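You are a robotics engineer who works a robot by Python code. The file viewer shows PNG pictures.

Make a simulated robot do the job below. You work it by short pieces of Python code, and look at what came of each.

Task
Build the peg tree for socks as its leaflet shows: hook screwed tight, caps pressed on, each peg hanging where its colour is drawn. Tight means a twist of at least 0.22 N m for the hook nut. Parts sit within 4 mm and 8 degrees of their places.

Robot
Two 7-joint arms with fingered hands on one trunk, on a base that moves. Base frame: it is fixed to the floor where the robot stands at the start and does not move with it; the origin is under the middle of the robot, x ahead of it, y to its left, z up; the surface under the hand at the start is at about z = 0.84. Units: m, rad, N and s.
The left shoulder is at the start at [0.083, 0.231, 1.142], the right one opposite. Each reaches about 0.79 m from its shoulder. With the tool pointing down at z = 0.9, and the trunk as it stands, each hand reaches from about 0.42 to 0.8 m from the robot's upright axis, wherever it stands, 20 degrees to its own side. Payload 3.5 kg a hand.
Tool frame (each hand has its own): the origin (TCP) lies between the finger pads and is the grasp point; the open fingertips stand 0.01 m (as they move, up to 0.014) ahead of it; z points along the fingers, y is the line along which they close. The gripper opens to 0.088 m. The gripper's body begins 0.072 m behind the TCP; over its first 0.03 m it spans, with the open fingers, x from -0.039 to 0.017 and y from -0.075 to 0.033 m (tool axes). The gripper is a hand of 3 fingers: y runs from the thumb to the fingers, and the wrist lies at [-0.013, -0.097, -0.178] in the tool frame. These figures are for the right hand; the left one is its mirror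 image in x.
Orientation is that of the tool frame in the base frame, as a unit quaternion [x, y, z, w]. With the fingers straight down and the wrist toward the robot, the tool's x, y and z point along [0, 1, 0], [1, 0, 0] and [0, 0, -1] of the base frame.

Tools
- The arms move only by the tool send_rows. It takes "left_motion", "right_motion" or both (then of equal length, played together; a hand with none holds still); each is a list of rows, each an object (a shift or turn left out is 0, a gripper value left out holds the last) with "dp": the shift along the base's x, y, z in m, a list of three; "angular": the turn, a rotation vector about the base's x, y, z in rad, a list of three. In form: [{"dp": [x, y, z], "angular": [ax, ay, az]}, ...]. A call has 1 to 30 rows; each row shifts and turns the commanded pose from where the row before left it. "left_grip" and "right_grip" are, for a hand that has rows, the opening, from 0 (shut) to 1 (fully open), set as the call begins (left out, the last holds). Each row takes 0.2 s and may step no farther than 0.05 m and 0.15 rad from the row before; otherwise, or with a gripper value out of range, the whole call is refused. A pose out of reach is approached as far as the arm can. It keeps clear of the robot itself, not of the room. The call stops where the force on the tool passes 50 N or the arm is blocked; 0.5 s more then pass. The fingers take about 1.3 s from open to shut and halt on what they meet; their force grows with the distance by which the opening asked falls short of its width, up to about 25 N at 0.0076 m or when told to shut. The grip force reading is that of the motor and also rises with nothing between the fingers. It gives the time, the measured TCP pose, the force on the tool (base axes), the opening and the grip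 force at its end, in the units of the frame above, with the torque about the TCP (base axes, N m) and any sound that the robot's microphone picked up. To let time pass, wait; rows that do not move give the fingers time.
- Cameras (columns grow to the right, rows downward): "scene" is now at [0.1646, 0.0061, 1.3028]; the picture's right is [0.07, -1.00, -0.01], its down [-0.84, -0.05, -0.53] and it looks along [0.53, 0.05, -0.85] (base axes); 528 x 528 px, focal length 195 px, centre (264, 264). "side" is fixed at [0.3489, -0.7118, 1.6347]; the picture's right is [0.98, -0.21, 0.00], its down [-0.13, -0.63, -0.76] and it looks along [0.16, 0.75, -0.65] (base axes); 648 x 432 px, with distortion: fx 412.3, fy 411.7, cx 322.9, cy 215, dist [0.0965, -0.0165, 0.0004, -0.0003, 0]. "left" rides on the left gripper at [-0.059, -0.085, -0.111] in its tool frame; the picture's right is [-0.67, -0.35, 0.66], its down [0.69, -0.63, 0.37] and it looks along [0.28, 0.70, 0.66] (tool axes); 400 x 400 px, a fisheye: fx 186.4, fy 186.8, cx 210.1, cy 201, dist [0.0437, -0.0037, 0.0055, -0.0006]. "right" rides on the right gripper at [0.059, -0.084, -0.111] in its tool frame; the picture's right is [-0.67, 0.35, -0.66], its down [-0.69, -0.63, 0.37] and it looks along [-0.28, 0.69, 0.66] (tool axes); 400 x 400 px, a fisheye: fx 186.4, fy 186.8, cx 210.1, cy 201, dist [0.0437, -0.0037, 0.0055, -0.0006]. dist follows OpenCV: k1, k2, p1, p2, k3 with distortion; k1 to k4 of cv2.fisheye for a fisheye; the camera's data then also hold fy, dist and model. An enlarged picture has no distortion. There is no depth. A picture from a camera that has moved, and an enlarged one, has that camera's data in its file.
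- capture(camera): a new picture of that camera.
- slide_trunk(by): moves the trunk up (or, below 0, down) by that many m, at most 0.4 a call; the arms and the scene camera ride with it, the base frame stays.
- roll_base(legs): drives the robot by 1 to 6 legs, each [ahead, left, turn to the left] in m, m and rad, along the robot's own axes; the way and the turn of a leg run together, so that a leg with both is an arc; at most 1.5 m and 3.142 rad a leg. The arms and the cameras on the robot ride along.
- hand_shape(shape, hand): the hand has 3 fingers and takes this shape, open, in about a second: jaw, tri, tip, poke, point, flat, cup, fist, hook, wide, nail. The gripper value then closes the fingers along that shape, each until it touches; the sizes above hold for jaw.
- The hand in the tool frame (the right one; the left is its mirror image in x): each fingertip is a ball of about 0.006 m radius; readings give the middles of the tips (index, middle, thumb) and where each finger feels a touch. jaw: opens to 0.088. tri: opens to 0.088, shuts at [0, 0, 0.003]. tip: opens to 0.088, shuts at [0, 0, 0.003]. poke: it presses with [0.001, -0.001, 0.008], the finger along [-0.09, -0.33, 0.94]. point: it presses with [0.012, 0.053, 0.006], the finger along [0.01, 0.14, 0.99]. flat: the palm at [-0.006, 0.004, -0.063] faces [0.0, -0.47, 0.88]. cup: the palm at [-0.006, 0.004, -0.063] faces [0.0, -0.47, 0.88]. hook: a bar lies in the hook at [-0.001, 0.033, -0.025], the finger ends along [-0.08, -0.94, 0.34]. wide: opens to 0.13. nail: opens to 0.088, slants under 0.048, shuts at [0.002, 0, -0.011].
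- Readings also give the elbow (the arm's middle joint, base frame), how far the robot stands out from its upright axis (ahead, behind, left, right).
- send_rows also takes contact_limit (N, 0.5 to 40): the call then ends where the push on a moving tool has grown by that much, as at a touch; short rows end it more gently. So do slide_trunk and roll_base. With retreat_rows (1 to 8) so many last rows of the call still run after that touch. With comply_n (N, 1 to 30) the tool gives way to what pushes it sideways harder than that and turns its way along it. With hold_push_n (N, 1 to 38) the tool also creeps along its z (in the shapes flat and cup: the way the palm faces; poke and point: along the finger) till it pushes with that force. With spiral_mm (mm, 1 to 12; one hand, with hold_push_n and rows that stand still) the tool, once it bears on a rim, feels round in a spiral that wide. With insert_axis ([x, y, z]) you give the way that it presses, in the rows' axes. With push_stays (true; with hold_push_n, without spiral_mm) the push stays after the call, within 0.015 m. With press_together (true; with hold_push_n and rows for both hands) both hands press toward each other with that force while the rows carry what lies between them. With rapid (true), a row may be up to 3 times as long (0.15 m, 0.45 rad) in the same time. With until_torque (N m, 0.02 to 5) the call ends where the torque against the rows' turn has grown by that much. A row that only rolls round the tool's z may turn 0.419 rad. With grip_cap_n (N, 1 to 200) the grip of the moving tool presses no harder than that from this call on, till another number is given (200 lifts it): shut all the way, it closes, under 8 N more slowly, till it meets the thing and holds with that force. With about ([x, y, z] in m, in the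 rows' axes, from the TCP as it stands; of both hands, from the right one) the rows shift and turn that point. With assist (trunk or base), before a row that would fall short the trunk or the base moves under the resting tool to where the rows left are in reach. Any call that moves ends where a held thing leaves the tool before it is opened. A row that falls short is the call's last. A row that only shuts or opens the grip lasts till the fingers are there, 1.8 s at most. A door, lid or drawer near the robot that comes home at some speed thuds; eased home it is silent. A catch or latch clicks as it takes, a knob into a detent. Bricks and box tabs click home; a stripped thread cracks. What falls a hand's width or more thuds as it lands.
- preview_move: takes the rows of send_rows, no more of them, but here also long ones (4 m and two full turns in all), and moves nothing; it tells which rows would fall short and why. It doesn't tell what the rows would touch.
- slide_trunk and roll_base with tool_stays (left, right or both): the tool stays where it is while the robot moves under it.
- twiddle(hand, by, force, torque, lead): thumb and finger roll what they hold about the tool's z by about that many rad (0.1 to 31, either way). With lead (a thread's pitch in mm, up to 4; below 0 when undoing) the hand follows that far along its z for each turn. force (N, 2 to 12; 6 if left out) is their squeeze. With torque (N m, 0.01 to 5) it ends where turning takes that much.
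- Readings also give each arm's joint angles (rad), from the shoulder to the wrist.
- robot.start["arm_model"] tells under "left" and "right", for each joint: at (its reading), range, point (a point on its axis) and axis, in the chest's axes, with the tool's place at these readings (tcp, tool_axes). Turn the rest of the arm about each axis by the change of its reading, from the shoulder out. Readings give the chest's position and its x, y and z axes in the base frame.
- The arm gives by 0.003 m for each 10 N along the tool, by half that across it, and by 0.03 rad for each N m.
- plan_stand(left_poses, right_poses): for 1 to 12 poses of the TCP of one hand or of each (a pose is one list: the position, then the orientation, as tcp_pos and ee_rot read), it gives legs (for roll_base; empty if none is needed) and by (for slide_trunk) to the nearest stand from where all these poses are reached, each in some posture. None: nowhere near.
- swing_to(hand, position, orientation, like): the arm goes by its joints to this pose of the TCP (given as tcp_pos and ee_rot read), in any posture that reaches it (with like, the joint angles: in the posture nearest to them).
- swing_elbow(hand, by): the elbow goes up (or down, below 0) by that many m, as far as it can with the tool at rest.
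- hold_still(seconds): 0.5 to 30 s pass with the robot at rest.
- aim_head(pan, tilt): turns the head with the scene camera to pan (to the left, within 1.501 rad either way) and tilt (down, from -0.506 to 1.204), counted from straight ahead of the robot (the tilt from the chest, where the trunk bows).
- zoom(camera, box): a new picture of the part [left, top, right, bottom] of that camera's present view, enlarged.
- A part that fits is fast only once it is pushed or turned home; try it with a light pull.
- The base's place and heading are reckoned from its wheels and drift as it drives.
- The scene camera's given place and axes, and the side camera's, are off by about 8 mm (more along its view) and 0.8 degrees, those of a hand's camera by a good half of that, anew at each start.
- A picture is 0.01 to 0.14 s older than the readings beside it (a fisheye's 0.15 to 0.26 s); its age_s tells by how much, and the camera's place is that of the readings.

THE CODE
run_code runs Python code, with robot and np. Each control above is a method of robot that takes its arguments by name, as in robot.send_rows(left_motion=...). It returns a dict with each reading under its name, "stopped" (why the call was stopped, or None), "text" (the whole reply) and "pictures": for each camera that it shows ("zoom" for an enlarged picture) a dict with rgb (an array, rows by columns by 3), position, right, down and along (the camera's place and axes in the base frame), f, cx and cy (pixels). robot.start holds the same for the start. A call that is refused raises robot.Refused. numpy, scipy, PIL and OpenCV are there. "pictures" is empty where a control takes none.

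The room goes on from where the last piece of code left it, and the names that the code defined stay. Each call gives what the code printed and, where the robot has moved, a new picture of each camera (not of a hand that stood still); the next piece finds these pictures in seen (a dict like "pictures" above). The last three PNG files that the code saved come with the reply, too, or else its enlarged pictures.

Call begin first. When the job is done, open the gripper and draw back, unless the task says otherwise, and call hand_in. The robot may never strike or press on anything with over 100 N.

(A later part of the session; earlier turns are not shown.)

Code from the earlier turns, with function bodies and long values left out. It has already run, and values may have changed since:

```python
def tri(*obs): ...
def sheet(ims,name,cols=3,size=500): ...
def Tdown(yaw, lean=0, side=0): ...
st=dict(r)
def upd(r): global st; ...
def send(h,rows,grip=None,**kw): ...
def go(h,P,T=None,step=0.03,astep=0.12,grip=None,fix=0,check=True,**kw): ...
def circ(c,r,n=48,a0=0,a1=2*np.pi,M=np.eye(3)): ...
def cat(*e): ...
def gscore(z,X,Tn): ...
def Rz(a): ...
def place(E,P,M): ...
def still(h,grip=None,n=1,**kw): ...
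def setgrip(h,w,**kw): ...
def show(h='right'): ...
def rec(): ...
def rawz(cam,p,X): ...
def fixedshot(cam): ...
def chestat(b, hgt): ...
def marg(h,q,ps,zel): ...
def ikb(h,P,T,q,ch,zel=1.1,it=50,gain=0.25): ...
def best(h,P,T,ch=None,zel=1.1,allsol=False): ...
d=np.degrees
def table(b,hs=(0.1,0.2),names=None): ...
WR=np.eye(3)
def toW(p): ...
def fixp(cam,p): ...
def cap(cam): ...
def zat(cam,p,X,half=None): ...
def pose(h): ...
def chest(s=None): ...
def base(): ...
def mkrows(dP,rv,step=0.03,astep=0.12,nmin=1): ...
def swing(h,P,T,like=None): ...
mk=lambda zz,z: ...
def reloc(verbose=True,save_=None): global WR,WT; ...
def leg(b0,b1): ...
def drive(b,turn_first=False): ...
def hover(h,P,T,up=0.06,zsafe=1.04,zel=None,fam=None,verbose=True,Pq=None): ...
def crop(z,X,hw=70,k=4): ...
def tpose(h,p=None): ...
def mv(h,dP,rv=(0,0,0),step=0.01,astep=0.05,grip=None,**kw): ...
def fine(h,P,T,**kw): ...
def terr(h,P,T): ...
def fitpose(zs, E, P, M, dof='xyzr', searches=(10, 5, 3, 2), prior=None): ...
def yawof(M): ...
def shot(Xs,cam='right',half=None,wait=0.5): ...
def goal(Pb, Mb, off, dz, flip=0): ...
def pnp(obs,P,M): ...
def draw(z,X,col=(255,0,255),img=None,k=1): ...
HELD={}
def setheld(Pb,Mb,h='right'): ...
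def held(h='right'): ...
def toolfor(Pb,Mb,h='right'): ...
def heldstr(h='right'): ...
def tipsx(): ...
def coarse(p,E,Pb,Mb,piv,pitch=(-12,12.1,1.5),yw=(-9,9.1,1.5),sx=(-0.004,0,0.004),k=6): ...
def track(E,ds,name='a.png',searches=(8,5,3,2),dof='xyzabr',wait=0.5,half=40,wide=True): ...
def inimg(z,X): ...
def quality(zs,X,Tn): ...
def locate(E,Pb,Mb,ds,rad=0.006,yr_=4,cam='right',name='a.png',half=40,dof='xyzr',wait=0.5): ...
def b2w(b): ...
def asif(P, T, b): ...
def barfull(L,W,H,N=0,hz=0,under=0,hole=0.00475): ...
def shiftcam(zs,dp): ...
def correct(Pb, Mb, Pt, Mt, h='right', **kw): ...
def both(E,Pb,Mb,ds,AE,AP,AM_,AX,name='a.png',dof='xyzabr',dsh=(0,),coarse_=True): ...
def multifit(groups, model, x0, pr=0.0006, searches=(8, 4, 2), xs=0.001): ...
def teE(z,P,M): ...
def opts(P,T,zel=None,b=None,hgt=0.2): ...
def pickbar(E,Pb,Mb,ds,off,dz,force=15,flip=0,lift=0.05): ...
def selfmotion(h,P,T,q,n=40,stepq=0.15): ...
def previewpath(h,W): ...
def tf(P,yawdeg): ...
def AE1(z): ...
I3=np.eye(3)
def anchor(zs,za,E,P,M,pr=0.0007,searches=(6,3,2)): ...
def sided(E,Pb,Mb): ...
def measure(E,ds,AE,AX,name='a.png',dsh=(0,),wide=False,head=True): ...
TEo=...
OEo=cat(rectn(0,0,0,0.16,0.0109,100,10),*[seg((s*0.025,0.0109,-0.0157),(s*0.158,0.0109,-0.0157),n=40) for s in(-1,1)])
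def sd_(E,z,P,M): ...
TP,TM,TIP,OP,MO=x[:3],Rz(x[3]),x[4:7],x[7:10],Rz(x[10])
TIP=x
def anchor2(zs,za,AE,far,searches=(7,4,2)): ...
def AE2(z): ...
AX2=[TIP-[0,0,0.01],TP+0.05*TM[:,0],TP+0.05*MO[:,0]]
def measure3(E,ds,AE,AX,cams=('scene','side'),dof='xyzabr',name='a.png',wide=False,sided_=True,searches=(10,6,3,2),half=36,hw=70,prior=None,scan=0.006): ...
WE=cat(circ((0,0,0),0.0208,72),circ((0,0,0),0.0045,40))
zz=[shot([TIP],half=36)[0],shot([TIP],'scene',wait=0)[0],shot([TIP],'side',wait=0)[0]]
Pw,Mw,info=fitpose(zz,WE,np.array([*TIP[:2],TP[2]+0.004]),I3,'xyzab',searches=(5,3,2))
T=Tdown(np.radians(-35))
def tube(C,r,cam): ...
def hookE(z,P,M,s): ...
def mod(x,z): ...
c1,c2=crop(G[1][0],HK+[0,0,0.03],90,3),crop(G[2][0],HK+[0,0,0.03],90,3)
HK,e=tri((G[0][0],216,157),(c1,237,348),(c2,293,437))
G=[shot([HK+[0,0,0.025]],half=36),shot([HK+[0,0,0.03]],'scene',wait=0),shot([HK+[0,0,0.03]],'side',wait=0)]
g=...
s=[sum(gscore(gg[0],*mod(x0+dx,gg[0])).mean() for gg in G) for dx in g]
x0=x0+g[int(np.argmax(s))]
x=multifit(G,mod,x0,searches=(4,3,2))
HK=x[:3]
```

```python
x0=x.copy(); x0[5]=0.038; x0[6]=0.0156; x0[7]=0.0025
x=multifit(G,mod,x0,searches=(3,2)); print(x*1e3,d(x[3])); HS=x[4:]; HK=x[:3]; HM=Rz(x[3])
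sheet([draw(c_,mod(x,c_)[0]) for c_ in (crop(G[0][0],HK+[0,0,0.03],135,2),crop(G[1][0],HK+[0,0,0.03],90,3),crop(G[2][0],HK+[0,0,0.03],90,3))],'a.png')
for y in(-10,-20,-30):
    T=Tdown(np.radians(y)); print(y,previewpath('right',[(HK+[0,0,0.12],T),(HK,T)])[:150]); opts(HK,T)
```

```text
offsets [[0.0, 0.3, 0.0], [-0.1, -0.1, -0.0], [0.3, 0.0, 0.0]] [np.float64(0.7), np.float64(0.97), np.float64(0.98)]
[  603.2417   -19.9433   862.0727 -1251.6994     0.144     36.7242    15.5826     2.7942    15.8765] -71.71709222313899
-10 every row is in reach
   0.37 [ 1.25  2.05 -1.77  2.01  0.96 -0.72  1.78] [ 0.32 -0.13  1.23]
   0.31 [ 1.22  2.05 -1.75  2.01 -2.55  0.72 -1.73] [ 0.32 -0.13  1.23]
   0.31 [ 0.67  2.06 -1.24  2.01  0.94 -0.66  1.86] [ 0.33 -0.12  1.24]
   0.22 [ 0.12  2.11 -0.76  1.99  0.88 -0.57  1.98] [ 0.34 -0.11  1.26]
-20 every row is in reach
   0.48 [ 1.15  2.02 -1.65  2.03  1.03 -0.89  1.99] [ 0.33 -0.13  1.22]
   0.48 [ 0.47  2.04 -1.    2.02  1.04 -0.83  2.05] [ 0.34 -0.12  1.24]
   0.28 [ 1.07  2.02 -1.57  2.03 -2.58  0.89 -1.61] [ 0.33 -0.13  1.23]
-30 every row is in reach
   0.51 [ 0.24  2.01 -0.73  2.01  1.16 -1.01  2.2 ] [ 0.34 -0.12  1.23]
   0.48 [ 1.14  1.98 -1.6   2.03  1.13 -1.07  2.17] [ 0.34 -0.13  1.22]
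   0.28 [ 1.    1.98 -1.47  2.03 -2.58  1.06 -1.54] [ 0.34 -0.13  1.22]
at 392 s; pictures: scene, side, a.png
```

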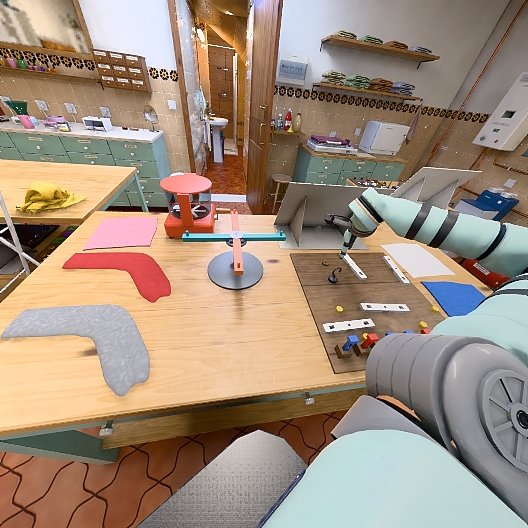

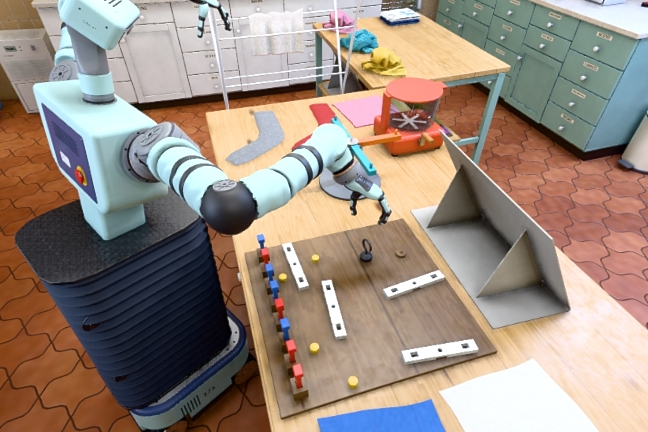

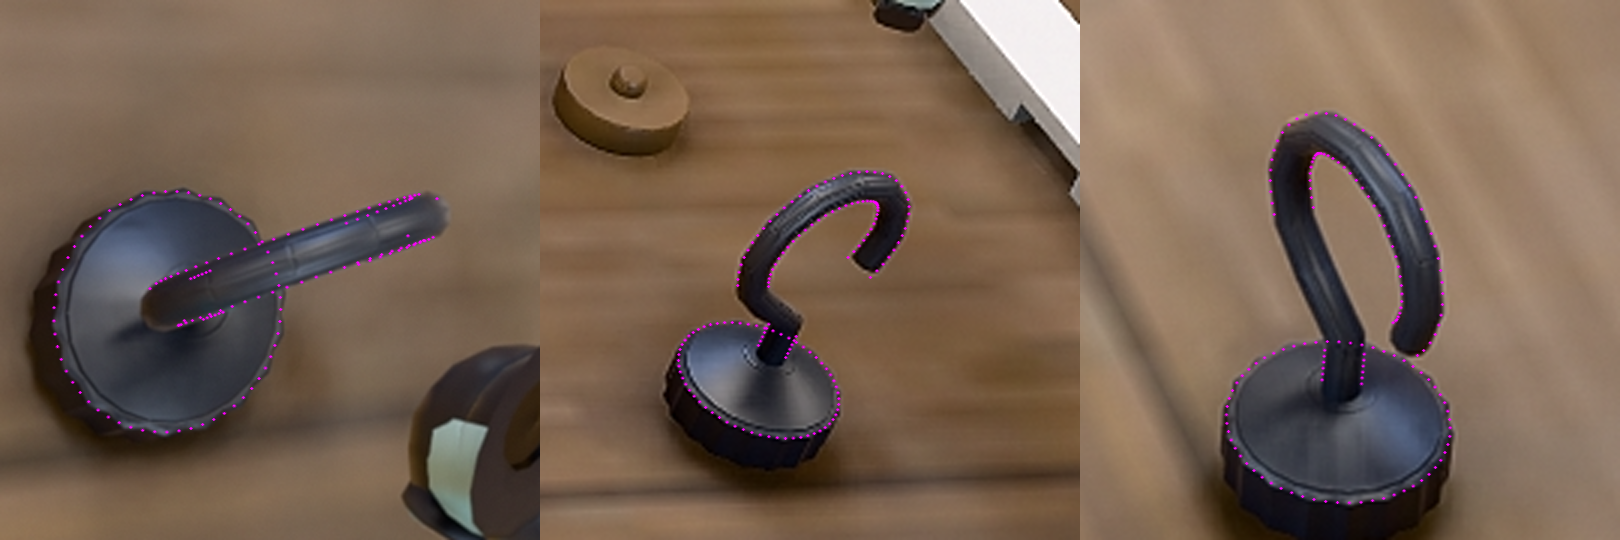

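```python
def HE(P,M): return lambda z:hookE(z,P,M,HS)
T=Tdown(np.radians(-20)); setgrip('right',0.056)
grasp=lambda HK:HK+[0,0,-0.0015]+0.0012*T[:,0]+0.002*T[:,1]
go('right',grasp(HK)+[0,0,0.1],T,step=0.01,astep=0.05)
fine('right',grasp(HK)+[0,0,0.022],T,step=0.006,contact_limit=3); print(st['stopped'])
zs=shot([HK+[0,0,0.015]],half=45); H1,M1,info=fitpose(zs,HE(HK,HM),HK,HM,'xy',searches=(10,5,3,2)); print((H1-HK)*1e3,quality(zs,*place(HE(HK,HM)(zs[0]),H1,M1)))
assert np.linalg.norm(H1-HK)<0.003
fine('right',grasp(H1),T,step=0.004,contact_limit=3); print(terr('right',grasp(H1),T),st['stopped']); assert not st['stopped']
setheld(H1,HM)
setgrip('right',0,grip_cap_n=6); still('right',0,n=3,grip_cap_n=12); show()
mv('right',(0,0,0.008),step=0.002); mv('right',(0,0,0.03),step=0.006)
upd(robot.hold_still(seconds=0.5)); Pb,Mb=held()
zz=[shot([Pb+[0,0,0.015]],half=45,wait=0)[0],shot([Pb],'scene',wait=0)[0],shot([Pb],'side',wait=0)[0]]
Pb,Mb,info=fitpose(zz,HE(Pb,Mb),Pb,Mb,'xyzabr',searches=(8,5,3,2),prior=[0.0005]*3+[0.02]*3); setheld(Pb,Mb); print(heldstr(),np.degrees(Mb[:2,2]),info)
sheet([draw(c_,place(HE(Pb,Mb)(c_),Pb,Mb)[0]) for c_ in (zz[0],crop(zz[1],Pb+[0,0,0.02],90,3),crop(zz[2],Pb+[0,0,0.02],90,3))],'a.png')
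```

```text
None
[ 0.1607 -1.6368  0.    ] 0.32
(array([ 1.3,  1.5, -1. ]), array([ 0.01,  0.38, -0.05])) None
tcp [0.6019, -0.0246, 0.8615] F [0.4, 0.1, 0.2] Tq [0.0, 0.03, -0.02] w 0.023 gf 8.1 tips [[0.0052, 0.0158, 0.003], [-0.0104, 0.0169, 0.003], [0.0006, -0.0215, 0.0036]] q [1.644, 2.058, -2.087, 2.026, -2.595, 0.948, -1.728] elbow [0.3171, -0.1394, 1.2092] stop None
   left_mean force: [0.0, 0.06, -0.04]
   right_mean force: [-0.14, 0.14, 0.33]
   right_touch: [[0.004, 0.0114, 0.0027], [-0.0083, 0.0126, 0.0033], [-0.0004, -0.0169, 0.0035]]
   right joints allow a turn about the tool's z of: [5.236, -0.524]
off [-2.7 -1.5 -2.2] rot [   1.14    0.02 -140.02] [ 0.4012 -1.0081] {'inl': 0.46, 'n': 212, 'med': 0.58}
at 405 s; pictures: scene, right, side, a.png
```

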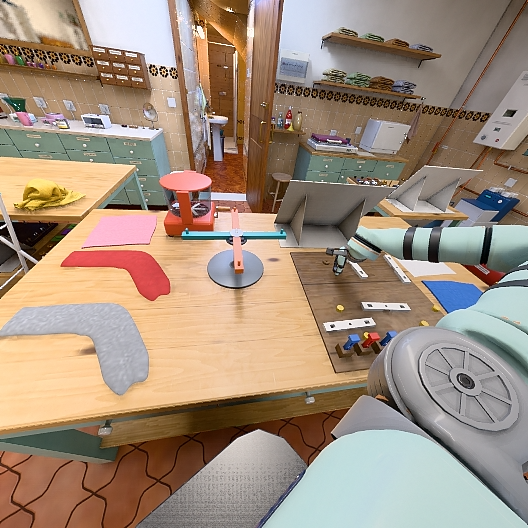

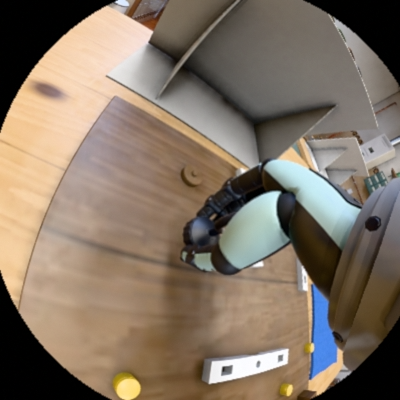

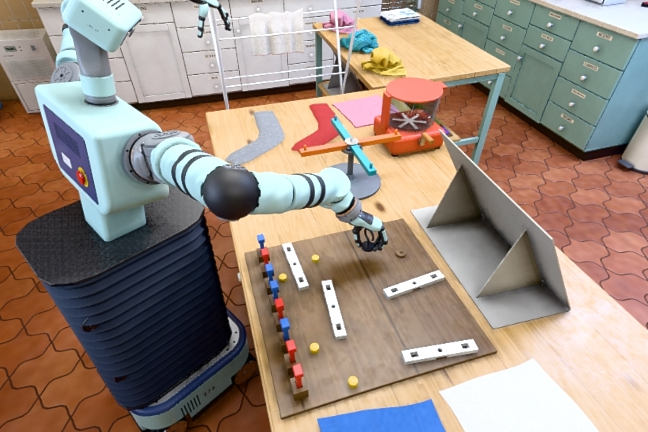

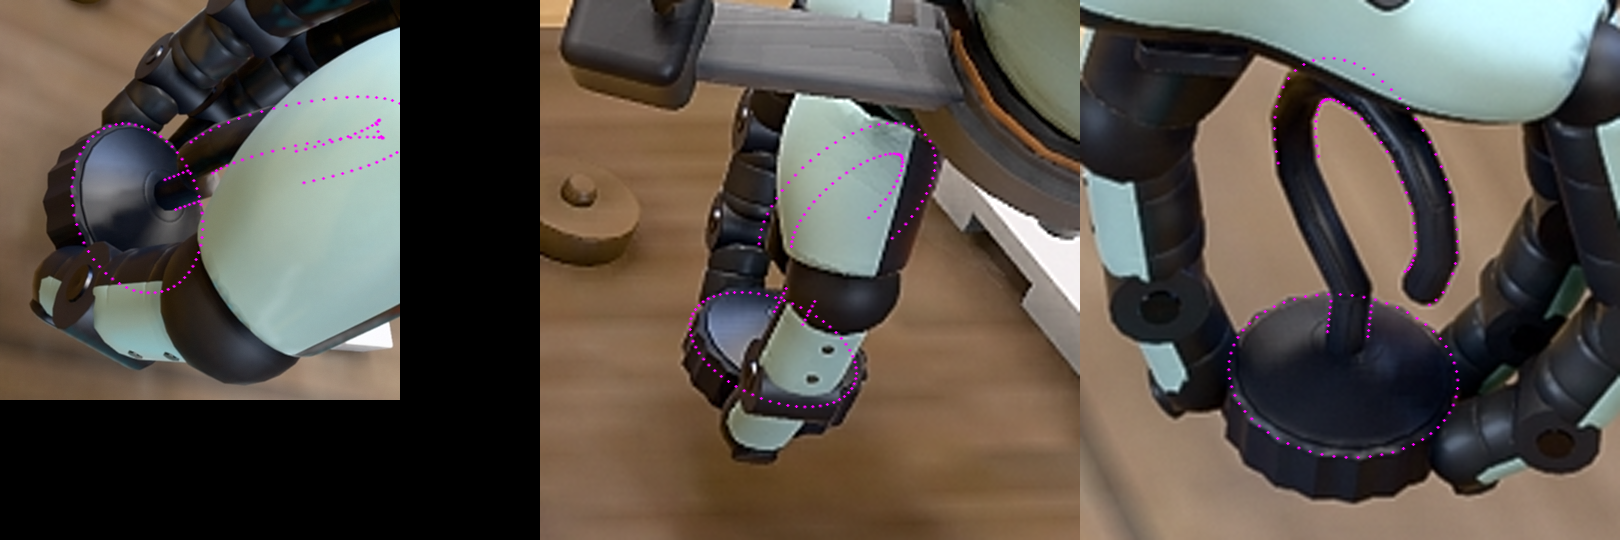

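```python
mv('right',(0,0,0.09),step=0.012); T=Tdown(np.radians(-35))
go('right',(0.65,0.04,1.06),T,step=0.012,astep=0.05); go('right',(0.66,0.3,1.08),T,step=0.015); print(st['right_joint angles'],st['right_elbow'])
for y in (20,10,0): print(y,previewpath('right',[(TIP+[0,0,0.06],Tdown(np.radians(y))),(TIP+[0,0,0.005],Tdown(np.radians(y))),(TIP+[0,0,0.005],Tdown(np.radians(y-120)))])[:150])
MH=Rz(yawof(held()[1])+np.radians(30)); go('right',*toolfor(TIP+[0,0,0.04],MH),step=0.008,astep=0.05); show()
def AE3(z): return cat(sd_(TEo,z,TP,TM),sd_(OEo,z,OP,MO),circ(TIP,0.003,48),circ(Pw,0.0208,60))
Pb,Mb=held(); Pb,Mb=measure3(HE(Pb,Mb),(0,),AE3,AX2,sided_=False,half=45,searches=(6,3,2),hw=90,prior=[0.0005]*3+[0.02]*3,scan=0.003); print((Pb-TIP)*1e3)
```

```text
[1.979, 1.197, -1.592, 1.515, -2.573, 2.155, -2.068] [0.4545, 0.0763, 1.2515]
20 every row is in reach
10 every row is in reach
0 right hand would fall short: row 11 (row 11: joint 3, 6 at its end (1 is at the shoulder); short by 0.002 m and 0.052 rad; the last pose is in reach w
tcp [0.6566, 0.3254, 1.0422] F [-0.3, 0.4, 0.0] Tq [-0.01, -0.01, -0.04] w 0.0239 gf 8.5 tips [[0.0069, 0.0146, 0.0026], [-0.0096, 0.0158, 0.0033], [0.0018, -0.0209, 0.0032]] q [1.826, 1.262, -1.473, 1.669, -2.484, 1.761, -2.218] elbow [0.4595, 0.0511, 1.2238] stop None
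   right_touch: [[0.0036, 0.0116, 0.0031], [-0.0064, 0.0134, 0.0028], [-0.0009, -0.0164, 0.0019]]
   right joints allow a turn about the tool's z of: [1.745, -0.873]
anchor [-0.3  2.6  1. ] 0.74 scene [-0.5  0.5 -0.7] 0.77 side [ 0.1 -0.3 -0.4] 0.91 
  held off [-3.4 -1.1 -1.3] rot [  -0.63   -0.28 -138.14] q 0.38 [0.57, 0.94] dh [ 0.7 -0.6 -1.1] | at [0.6569 0.328  1.0436] tilt [-0.52  1.3 ] yaw -53.16
[-0.8744  0.6642 38.4075]
at 417 s; pictures: scene, right, side, a.png
```

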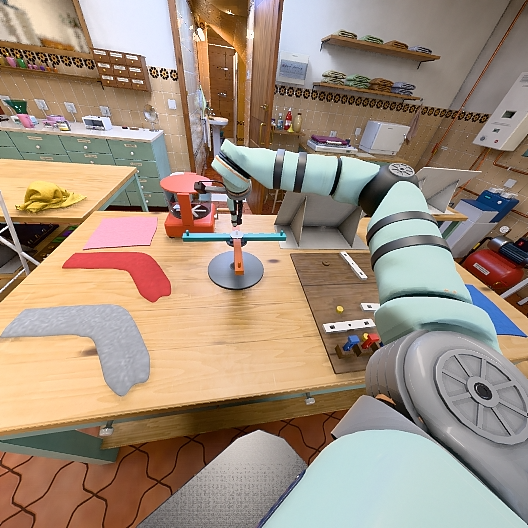

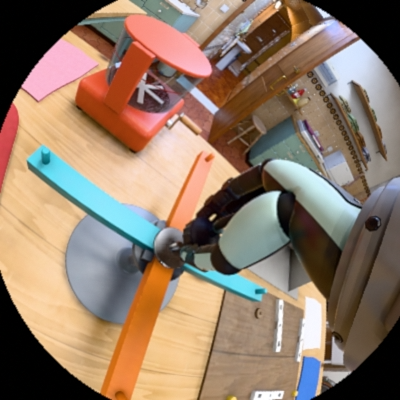

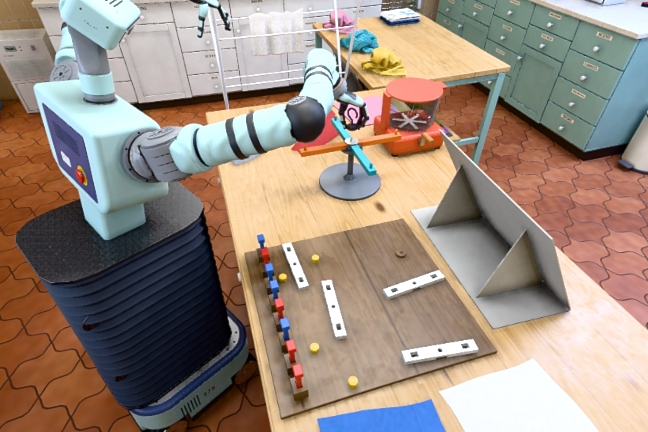

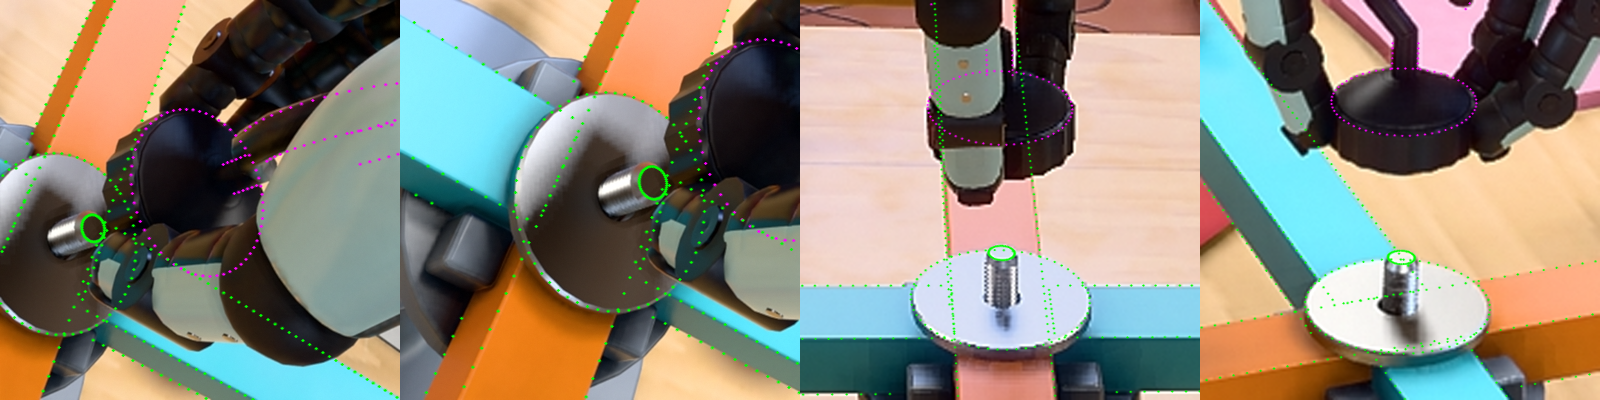

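```python
MH=Rz(yawof(Mb))
def mhook(name='a.png'):
    Pb,Mb=held(); Pb,Mb=measure3(HE(Pb,Mb),(0,),AE3,AX2,sided_=False,half=45,searches=(6,3,2),hw=90,prior=[0.0005]*3+[0.02]*3,scan=0.003,name=name); print((Pb-TIP)*1e3); return Pb,Mb
correct(Pb,Mb,TIP+[0,0,0.017],MH,step=0.005); Pb,Mb=mhook('b.png')
assert np.linalg.norm((Pb-TIP)[:2])<0.002
correct(Pb,Mb,TIP+[0,0,0.016],MH,step=0.002)
r=mv('right',(0,0,-0.016),step=0.001,contact_limit=2.5); still('right',n=3); show(); Pb,Mb=mhook()
```

```text
anchor [-1.2  1.8  0.6] 0.53 scene [-0.5  0.4 -0.7] 0.67 side [ 0.1 -0.2 -0.3] 0.84 
  held off [-3.4 -1.1 -1.3] rot [  -1.07   -0.05 -137.3 ] q 0.33 [0.59, 0.95] dh [ 0.  -0.2  0.1] | at [0.6558 0.3279 1.0221] tilt [-0.5   0.69] yaw -52.29
[-1.9755  0.5406 16.9726]
Traceback (most recent call last):
  File "code91", line 6, in <module>
    assert np.linalg.norm((Pb-TIP)[:2])<0.002
           ^^^^^^^^^^^^^^^^^^^^^^^^^^^^^^^^^^
AssertionError
at 419 s; pictures: scene, right, side, b.png
```

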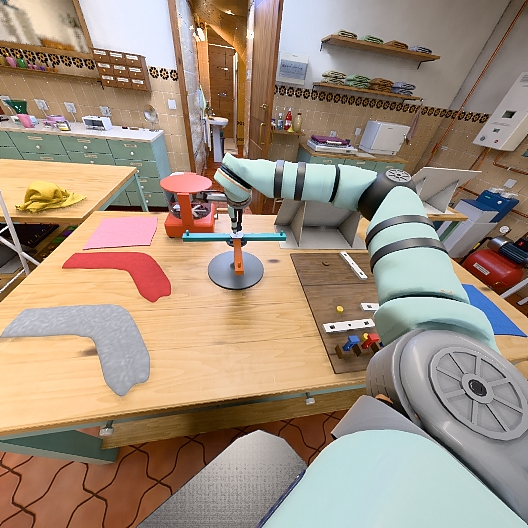

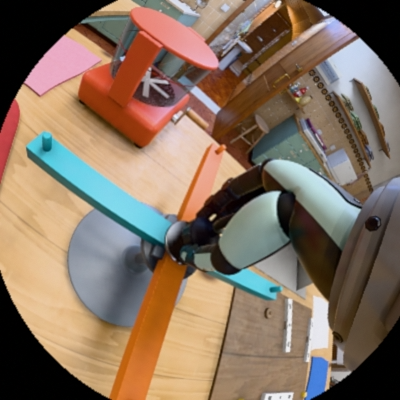

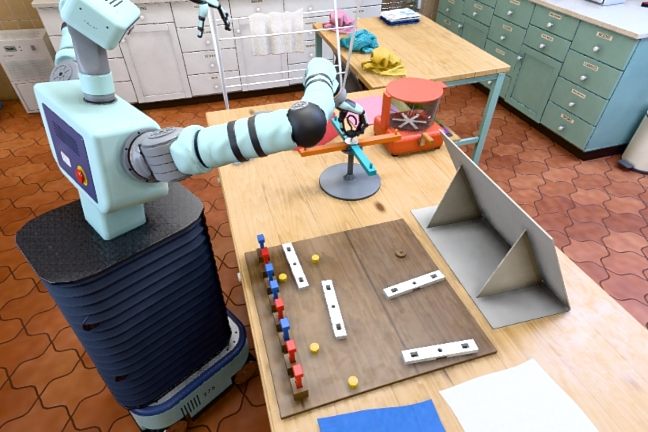

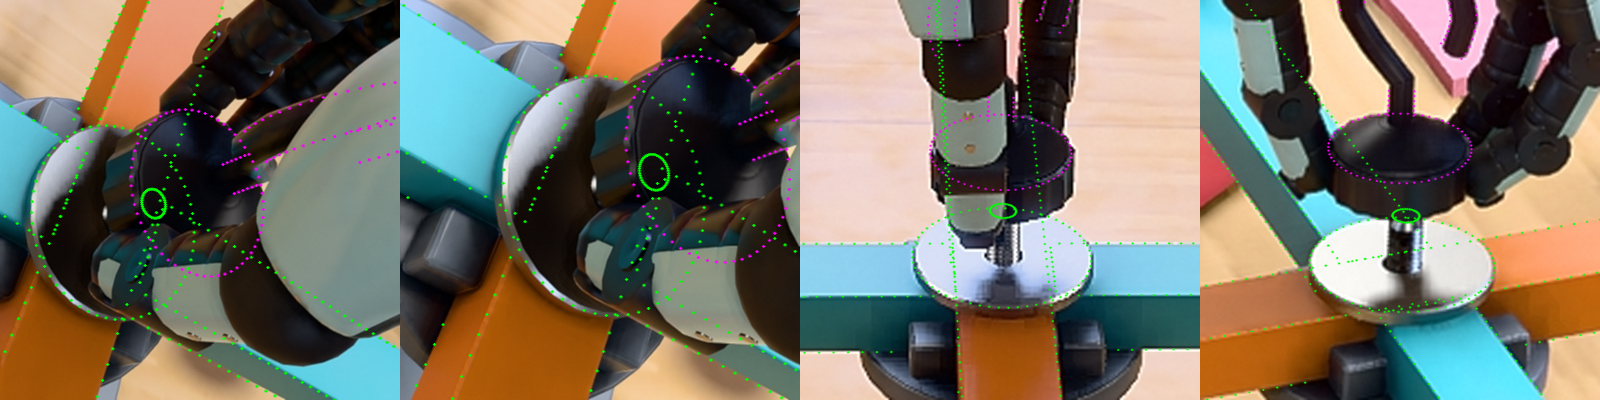

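```python
for i in range(4):
    correct(Pb,Mb,TIP+[0,0,0.016],MH,step=0.002); Pb,Mb=mhook(None)
    if np.linalg.norm((Pb-TIP)[:2])<0.0007: break
r=mv('right',(0,0,-0.016),step=0.001,contact_limit=2.5); still('right',n=3); print(r['stopped']); show(); Pb,Mb=mhook()
```

```text
anchor [-0.7  1.4  0.9] 0.55 scene [-0.5  0.4 -0.8] 0.69 side [ 0.1 -0.2 -0.4] 0.81 
  held off [-4.  -0.8 -1.4] rot [   0.6     0.39 -136.28] q 0.36 [0.59, 0.95] dh [ 0.4 -0.4 -0.5] | at [0.6583 0.3266 1.0218] tilt [ 0.79 -1.53] yaw -52.1
[ 0.5093 -0.773  16.6007]
anchor [-1.2  1.7  1.8] 0.54 scene [-0.5  0.5 -0.8] 0.69 side [ 0.1 -0.2 -0.4] 0.84 
  held off [-3.9 -0.9 -1.2] rot [   0.93    0.33 -136.62] q 0.37 [0.61, 0.94] dh [-0.  -0.   0.1] | at [0.6582 0.3276 1.0221] tilt [ 0.24 -0.32] yaw -53.4
[ 0.4544  0.2865 16.9294]
stopped in row 12 (right hand): the force on the tool changed by as much as was asked; the commanded pose now lies on the row's line, as far along as the tool got
tcp [0.6583, 0.3259, 1.0103] F [-1.1, -0.6, -0.7] Tq [0.04, 0.02, -0.01] w 0.0239 gf 8.0 tips [[0.0047, 0.0145, 0.0029], [-0.0089, 0.016, 0.0036], [0.0005, -0.0205, 0.0018]] q [1.763, 1.246, -1.48, 1.681, -2.515, 1.723, -2.124] elbow [0.466, 0.0548, 1.2109] stop None
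   left_mean force: [0.06, 0.06, -0.29]
   right_mean force: [-1.14, -0.6, -1.49]
   right_touch: [[0.0034, 0.0106, 0.0036], [-0.0081, 0.0119, 0.0019], [-0.0009, -0.0175, 0.0015]]
   right joints allow a turn about the tool's z of: [1.745, -0.873]
anchor [-0.2  0.9  1.3] 0.54 scene [-0.5  0.4 -0.7] 0.68 side [ 0.1 -0.3 -0.4] 0.82 
  held off [-4.1 -1.5 -0.9] rot [   0.06   -0.31 -137.09] q 0.39 [0.59, 0.96] dh [-0.5  0.3 -0.2] | at [0.6581 0.3275 1.0112] tilt [-0.38  0.21] yaw -53.92
[0.3548 0.1389 6.0616]
at 426 s; pictures: scene, right, side, a.png
```

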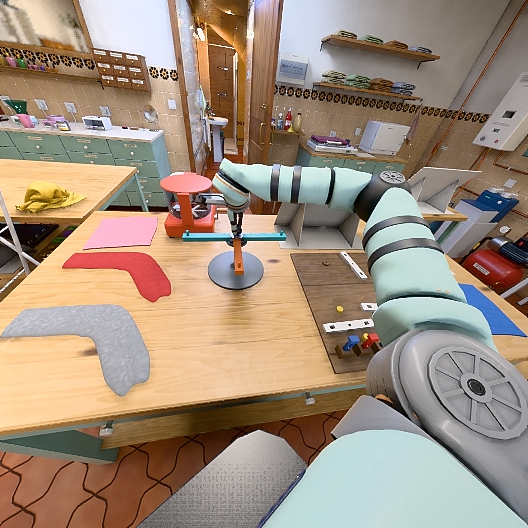

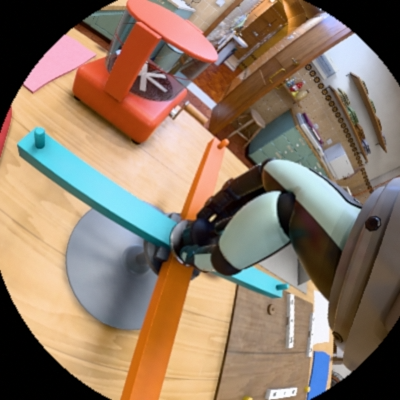

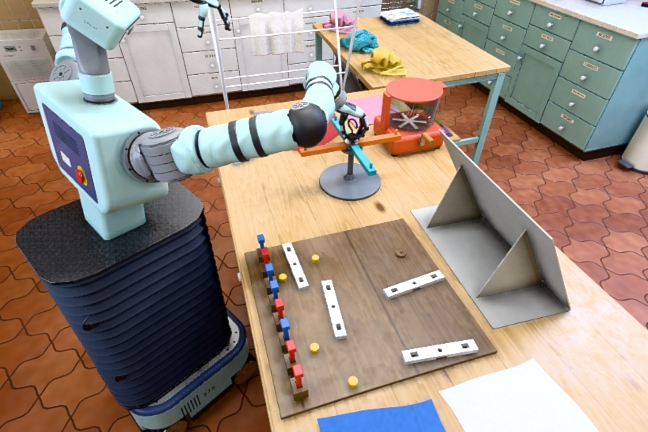

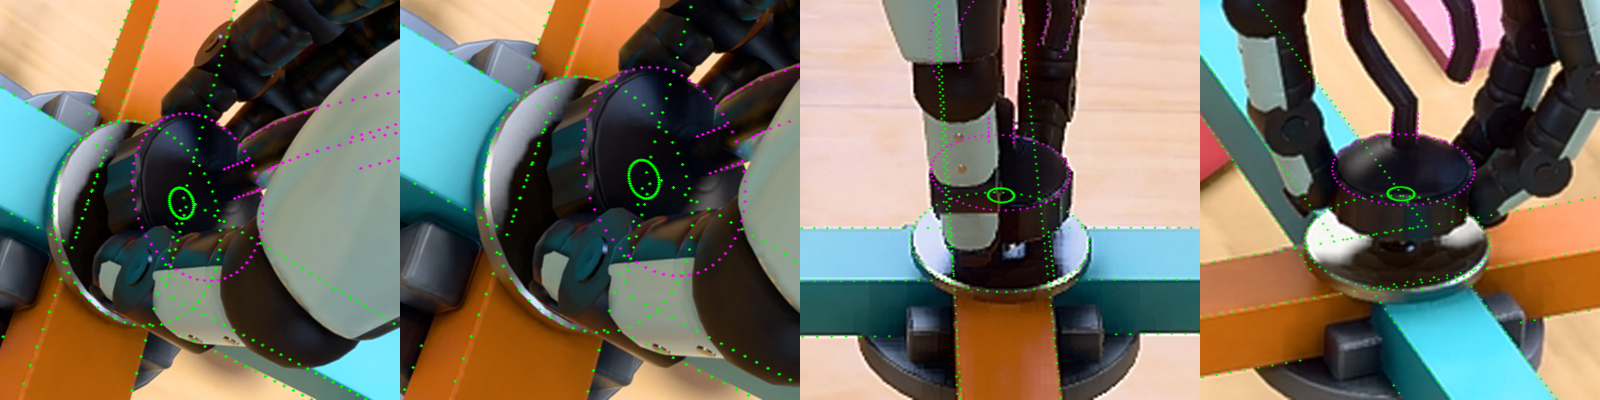

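```python
def turn(ang,about_w,stepa=0.1,**kw):
    n=int(np.ceil(abs(ang)/stepa)); rows=[dict(dp=[0,0,0],angular=[0,0,float(ang/n)]) for _ in range(n)]
    return send('right',rows,about=[float(x) for x in WR.T@about_w],**kw)
def nutoff():
    P,T0=tpose('right'); return T0@HELD['right'][0]*[1,1,0]
y0=yawof(pose('right')[1])
r=turn(-np.pi/2,nutoff(),hold_push_n=2,until_torque=0.2); print(r['text'][:300]); still('right',n=3); show(); print('turned',d(yawof(pose('right')[1])-y0))
Pb,Mb=mhook()
```

```text
clock: 429.2
left_tcp_pos: [0.307, 0.652, 1.2252]
left_ee_rot: [0.487, 0.874, -0.001, -0.001]
left_force: [-0.2, -0.4, 0.4]
left_ft_torque: [0.01, -0.04, 0.03]
left_grip_width: 0.0877
left_gripper_force: 0.1
left_shape: jaw
left_fingertips: [[-0.005, 0.0487, 0.0025], [0.0084, 0.0496, 0.0028], [0.000
tcp [0.6596, 0.3206, 1.0086] F [-2.3, -2.2, 0.6] Tq [-0.02, 0.03, 0.02] w 0.0228 gf 12.2 tips [[0.0046, 0.0141, 0.0024], [-0.011, 0.0172, 0.0035], [-0.0004, -0.0191, 0.002]] q [1.922, 0.707, -1.895, 0.723, -2.45, 2.635, -1.738] elbow [0.4521, 0.2144, 1.209] stop None
   left_mean force: [-0.34, 0.02, -0.14]
   right_mean force: [-1.97, -2.75, 1.45]
   right_touch: [[0.0026, 0.0109, 0.0024], [-0.008, 0.0128, 0.0031], [-0.0018, -0.0151, 0.0018]]
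   right joints allow a turn about the tool's z of: [0.175, -2.443]
turned -89.89206388437252
anchor [0.2 1.9 0.2] 0.49 scene [-0.5  0.7 -0.8] 0.79 side [ 0.1 -0.3 -0.4] 0.86 
  held off [-5.3 -1.1 -2.1] rot [  -1.18   -0.4  -134.31] q 0.23 [0.82, 0.57] dh [-0.9 -0.3  0.5] | at [0.6581 0.3275 1.0107] tilt [1.37 0.79] yaw -141.09
[0.3737 0.1212 5.5749]
at 430 s; pictures: scene, right, side, a.png
```

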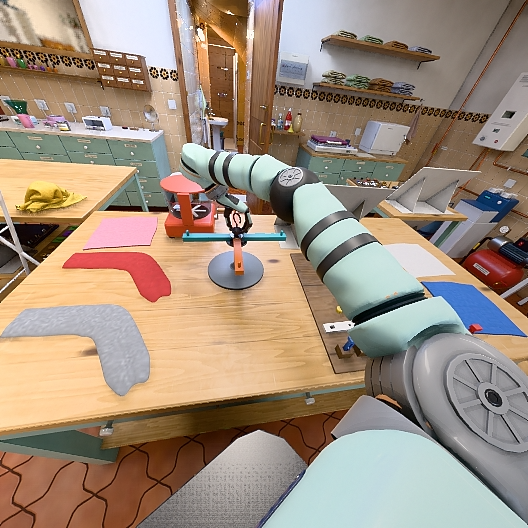

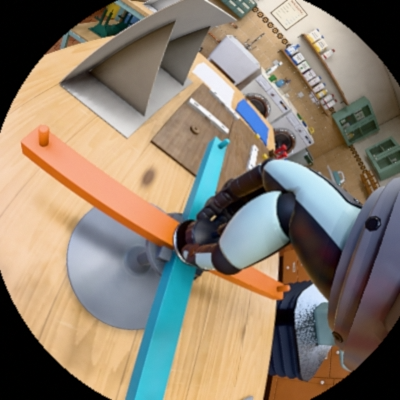

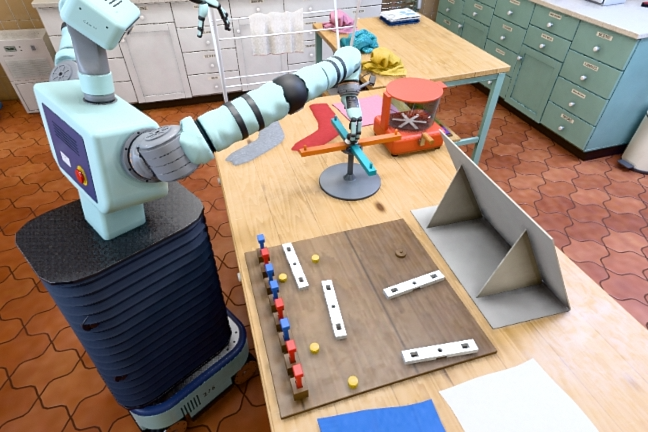

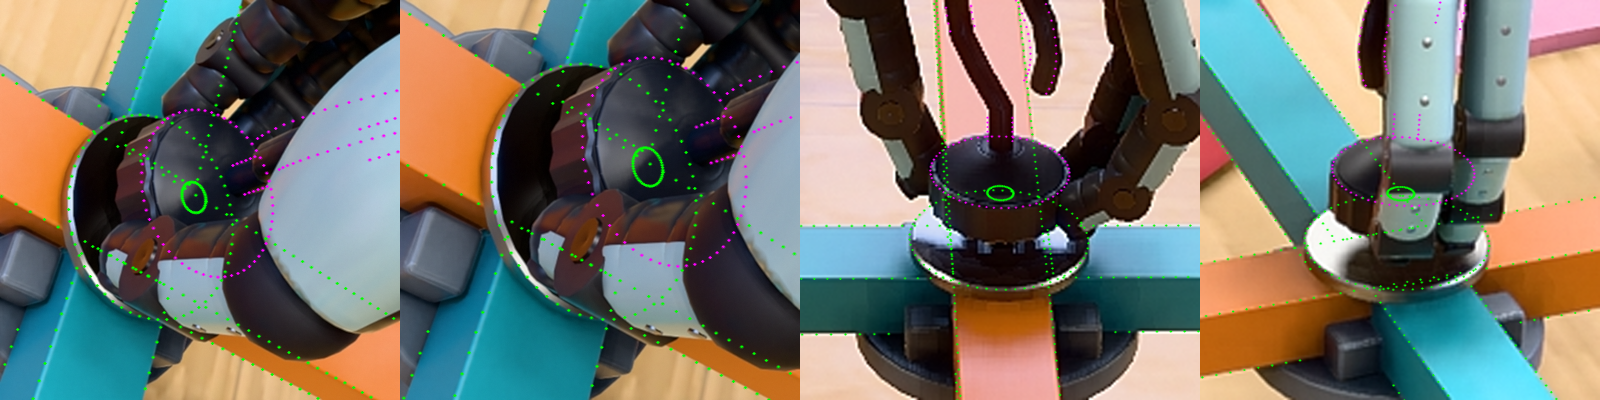

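```python
DB=np.array([-0.0004,0.0016,0.0007]); NZ=Pb[2]; NY=yawof(Mb); NLOG=[]
def findhook(name=None):
    global NZ,NY
    upd(robot.hold_still(seconds=0.5)); P=np.r_[TIP[:2],NZ]; zs=[]
    for cam in('scene','side'):
        z=zat(cam,cap(cam),P+[0,0,0.01]); anchor2([z],[z],AE3,True); zs.append(z)
    G_=[(P+[0,0,dz],Rz(NY+np.radians(t))) for dz in np.arange(-0.0015,0.0011,0.0005) for t in range(-24,25,3)]
    s=[sum(gscore(z,*place(HE(*g)(z),*g)).mean() for z in zs) for g in G_]; P,M=G_[int(np.argmax(s))]
    P,M,info=fitpose(zs,HE(P,M),P,M,'zr',searches=(3,2)); dy=(yawof(M)-NY+np.pi)%(2*np.pi)-np.pi; NZ=P[2]; NY+=dy
    print('nut z %.4f yaw %.1f (slip %.1f) q'%(NZ,d(NY),d(dy)),[float(quality([z],*place(HE(P,M)(z),P,M))) for z in zs]); NLOG.append((NY,NZ))
    if name: sheet([draw(c_,AE3(c_)[0],(0,255,0),draw(c_,place(HE(P,M)(c_),P,M)[0])) for c_ in [crop(z,P+[0,0,0.01],100,3) for z in zs]],name)
def nutpose(yawdeg):
    T=Tdown(np.radians(yawdeg)); return np.r_[TIP[:2],NZ-0.001]-DB+0.0022*T[:,0]+0.0012*T[:,1],T
def regrip(y0=20,force=12):
    setgrip('right',0.06)
    P,T=nutpose(y0); go('right',P,T,step=0.01,astep=0.12); findhook('a.png'); P,T=nutpose(y0); fine('right',P,T,step=0.003)
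    setgrip('right',0,grip_cap_n=force); still('right',0,n=1)
def stroke(y1=-85,tq=0.15,stepa=0.1,push=1.5):
    global NY
    P,T0=tpose('right'); ya=yawof(T0)-np.pi/2
    r=turn(np.radians(y1)-ya,(TIP-DB-P)*[1,1,0],stepa,hold_push_n=push,until_torque=tq); s=r['stopped']
    still('right',n=3); dy=(yawof(tpose('right')[1])-yawof(T0)+np.pi)%(2*np.pi)-np.pi; NY+=dy
    print('  stroke %.0f deg'%d(dy),'F',st['right_mean force'],'Tq',st['right_ft_torque'],'gf',st['right_gripper_force'],'z',st['right_tcp_pos'][2],s,[l for l in r['text'].split('\n') if 'sound' in l or 'heard' in l or 'click' in l or 'crack' in l]); return s
for i in range(3):
    regrip()
    if stroke(): break
```

```text
nut z 1.0109 yaw -138.0 (slip 3.1) q [0.44, 0.97]
  stroke -105 deg F [2.22, -2.62, 1.55] Tq [-0.02, -0.02, 0.02] gf 12.2 z 1.0094 None []
nut z 1.0106 yaw -245.1 (slip -1.8) q [0.61, 0.91]
  stroke -105 deg F [-0.46, -0.19, 1.31] Tq [-0.02, 0.02, 0.05] gf 12.2 z 1.0093 None []
nut z 1.0102 yaw -346.7 (slip 3.0) q [0.39, 0.96]
  stroke -105 deg F [2.87, 1.24, 2.17] Tq [0.01, -0.03, 0.01] gf 12.2 z 1.0072 None []
at 474 s; pictures: scene, right, side, a.png
```

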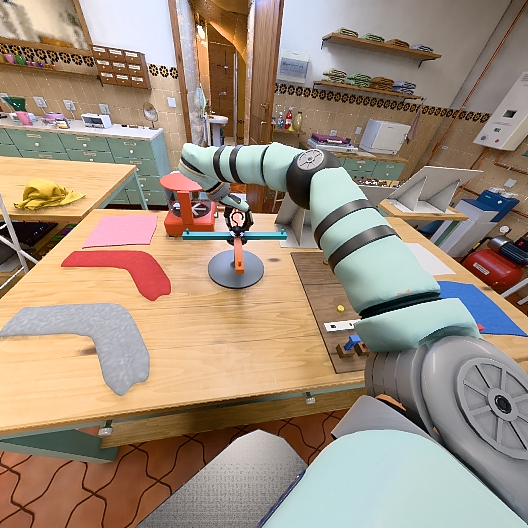

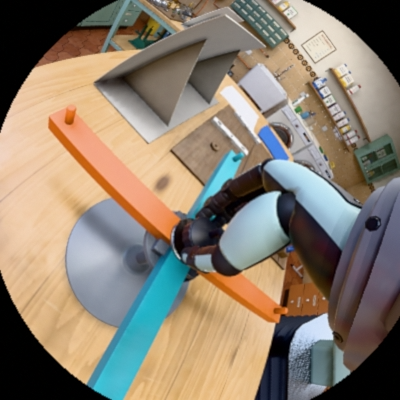

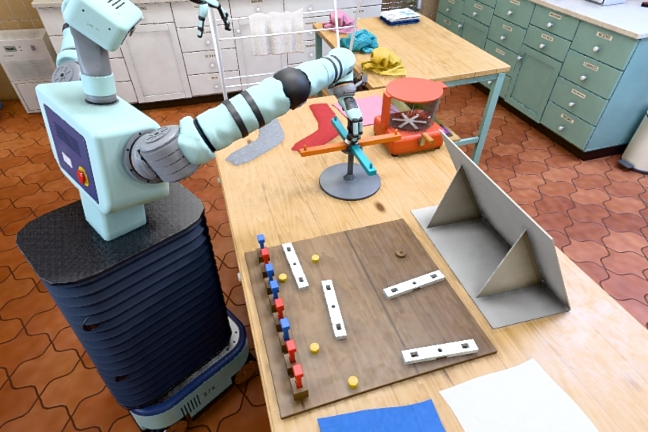

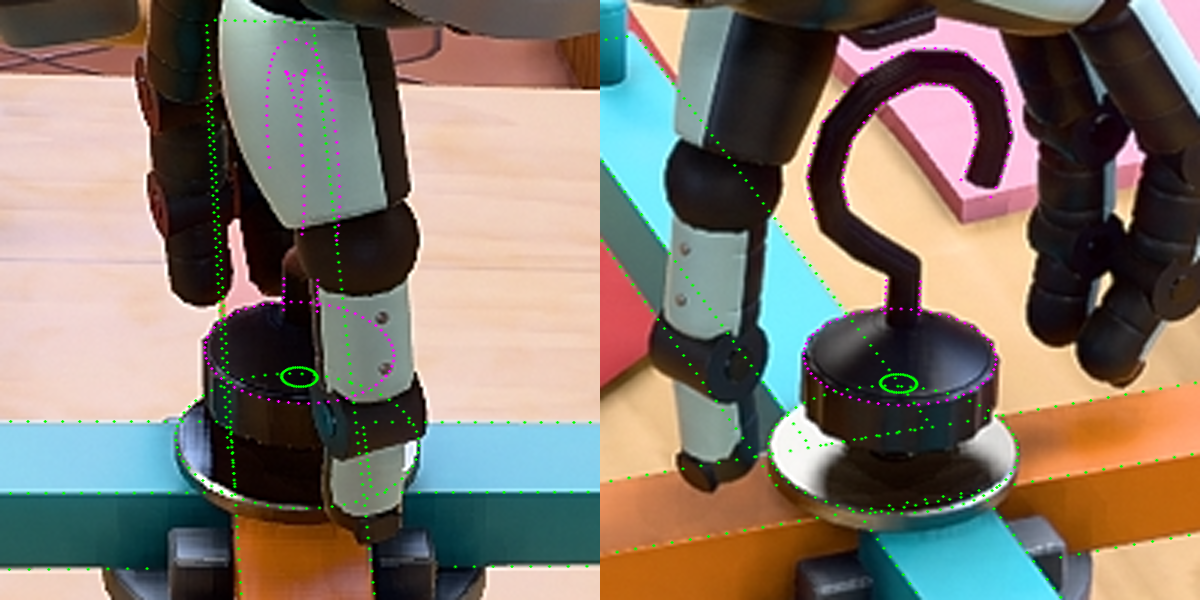

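```python
for i in range(6):
    regrip()
    if stroke(): break
```

```text
nut z 1.0099 yaw -441.6 (slip 10.1) q [0.53, 0.96]
  stroke -105 deg F [2.64, -0.02, 1.06] Tq [-0.01, 0.01, -0.01] gf 12.1 z 1.0065 None []
nut z 1.0097 yaw -547.6 (slip -1.2) q [0.48, 0.78]
  stroke -105 deg F [-1.97, -3.44, 1.46] Tq [0.0, 0.0, 0.02] gf 12.1 z 1.0091 None []
nut z 1.0093 yaw -640.9 (slip 11.8) q [0.59, 0.87]
  stroke -105 deg F [2.19, -0.59, 1.43] Tq [0.0, 0.0, 0.03] gf 12.1 z 1.0088 None []
nut z 1.0088 yaw -748.9 (slip -3.4) q [0.47, 0.95]
  stroke -105 deg F [-0.31, 0.93, 1.24] Tq [0.0, -0.02, 0.04] gf 9.0 z 1.0069 None []
nut z 1.0085 yaw -845.5 (slip 8.6) q [0.51, 0.91]
  stroke -105 deg F [0.15, 2.62, 1.2] Tq [0.0, -0.02, 0.06] gf 12.6 z 1.0072 None []
nut z 1.0082 yaw -951.9 (slip -1.7) q [0.55, 0.92]
  stroke -105 deg F [-4.38, -1.25, 2.82] Tq [-0.01, 0.01, 0.04] gf 12.1 z 1.0059 None []
at 560 s; pictures: scene, side, a.png
```

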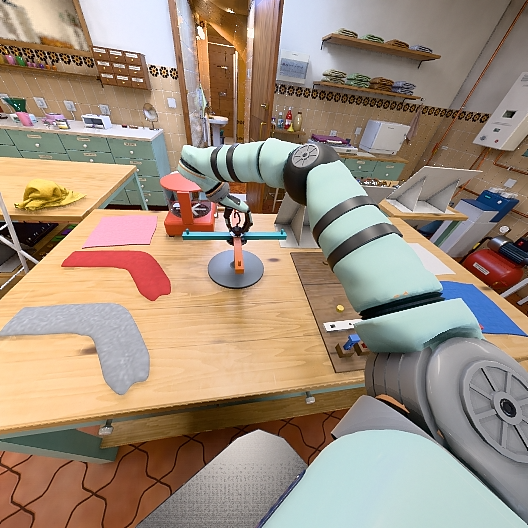

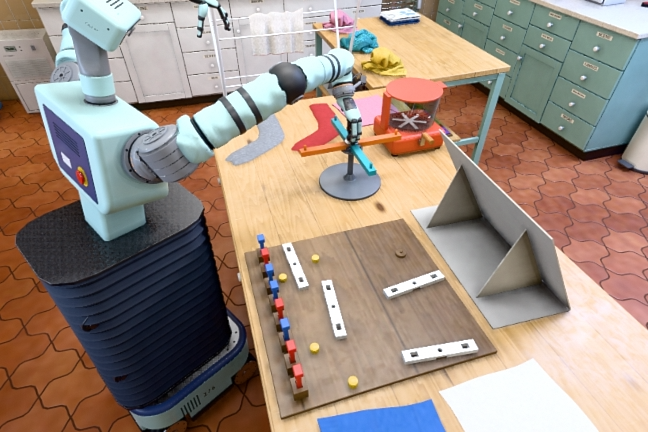

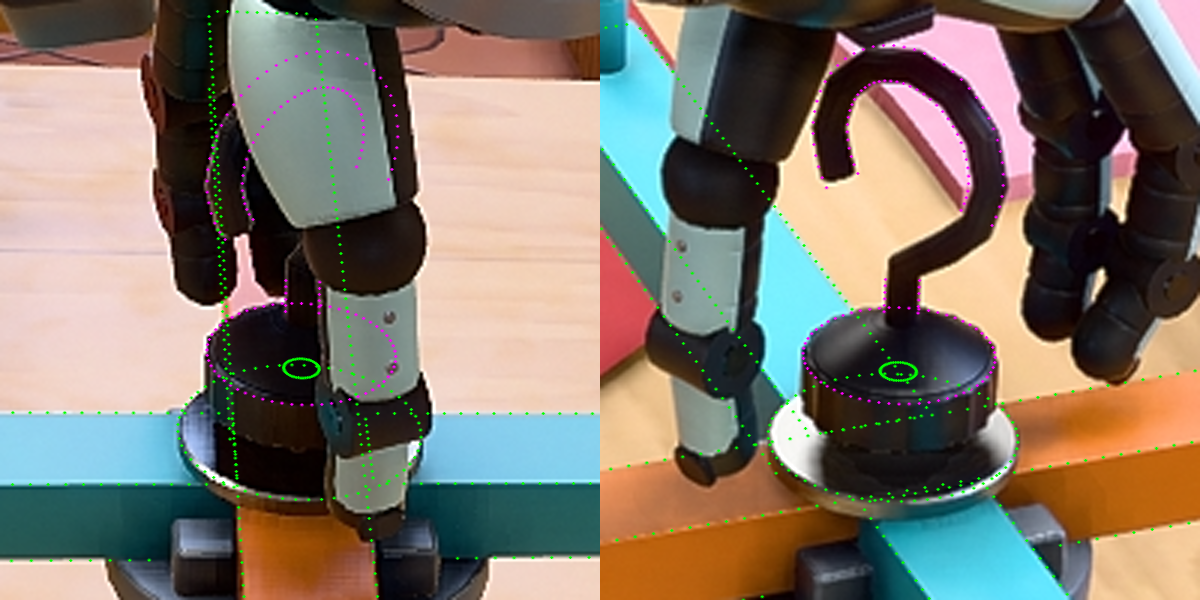

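```python
for i in range(9):
    regrip()
    if stroke(stepa=0.08) or st['right_ft_torque'][2]>0.12: break
```

```text
nut z 1.0077 yaw -1050.7 (slip 6.6) q [0.38, 0.96]
  stroke -105 deg F [-3.03, -1.4, 0.3] Tq [-0.01, 0.02, 0.03] gf 12.0 z 1.0033 None []
nut z 1.0075 yaw -1153.3 (slip 2.0) q [0.6, 0.95]
  stroke -105 deg F [-2.8, -1.29, 0.75] Tq [0.03, 0.04, -0.01] gf 11.9 z 1.0061 None []
nut z 1.0072 yaw -1261.2 (slip -3.4) q [0.44, 0.7]
  stroke -105 deg F [0.74, 2.41, 1.18] Tq [0.0, 0.02, 0.07] gf 11.9 z 1.0034 None []
nut z 1.0069 yaw -1347.5 (slip 18.8) q [0.59, 0.94]
  stroke -105 deg F [1.76, -0.37, 1.69] Tq [0.01, -0.01, 0.06] gf 11.7 z 1.0048 None []
nut z 1.0065 yaw -1455.3 (slip -2.4) q [0.47, 0.89]
  stroke -70 deg F [0.26, 1.2, -0.28] Tq [0.01, -0.01, 0.15] gf 11.8 z 1.0052 stopped in row 16 (right hand): the torque grew by the amount asked; the commanded pose is now the measured one []
at 638 s; pictures: scene, right, side, a.png
```

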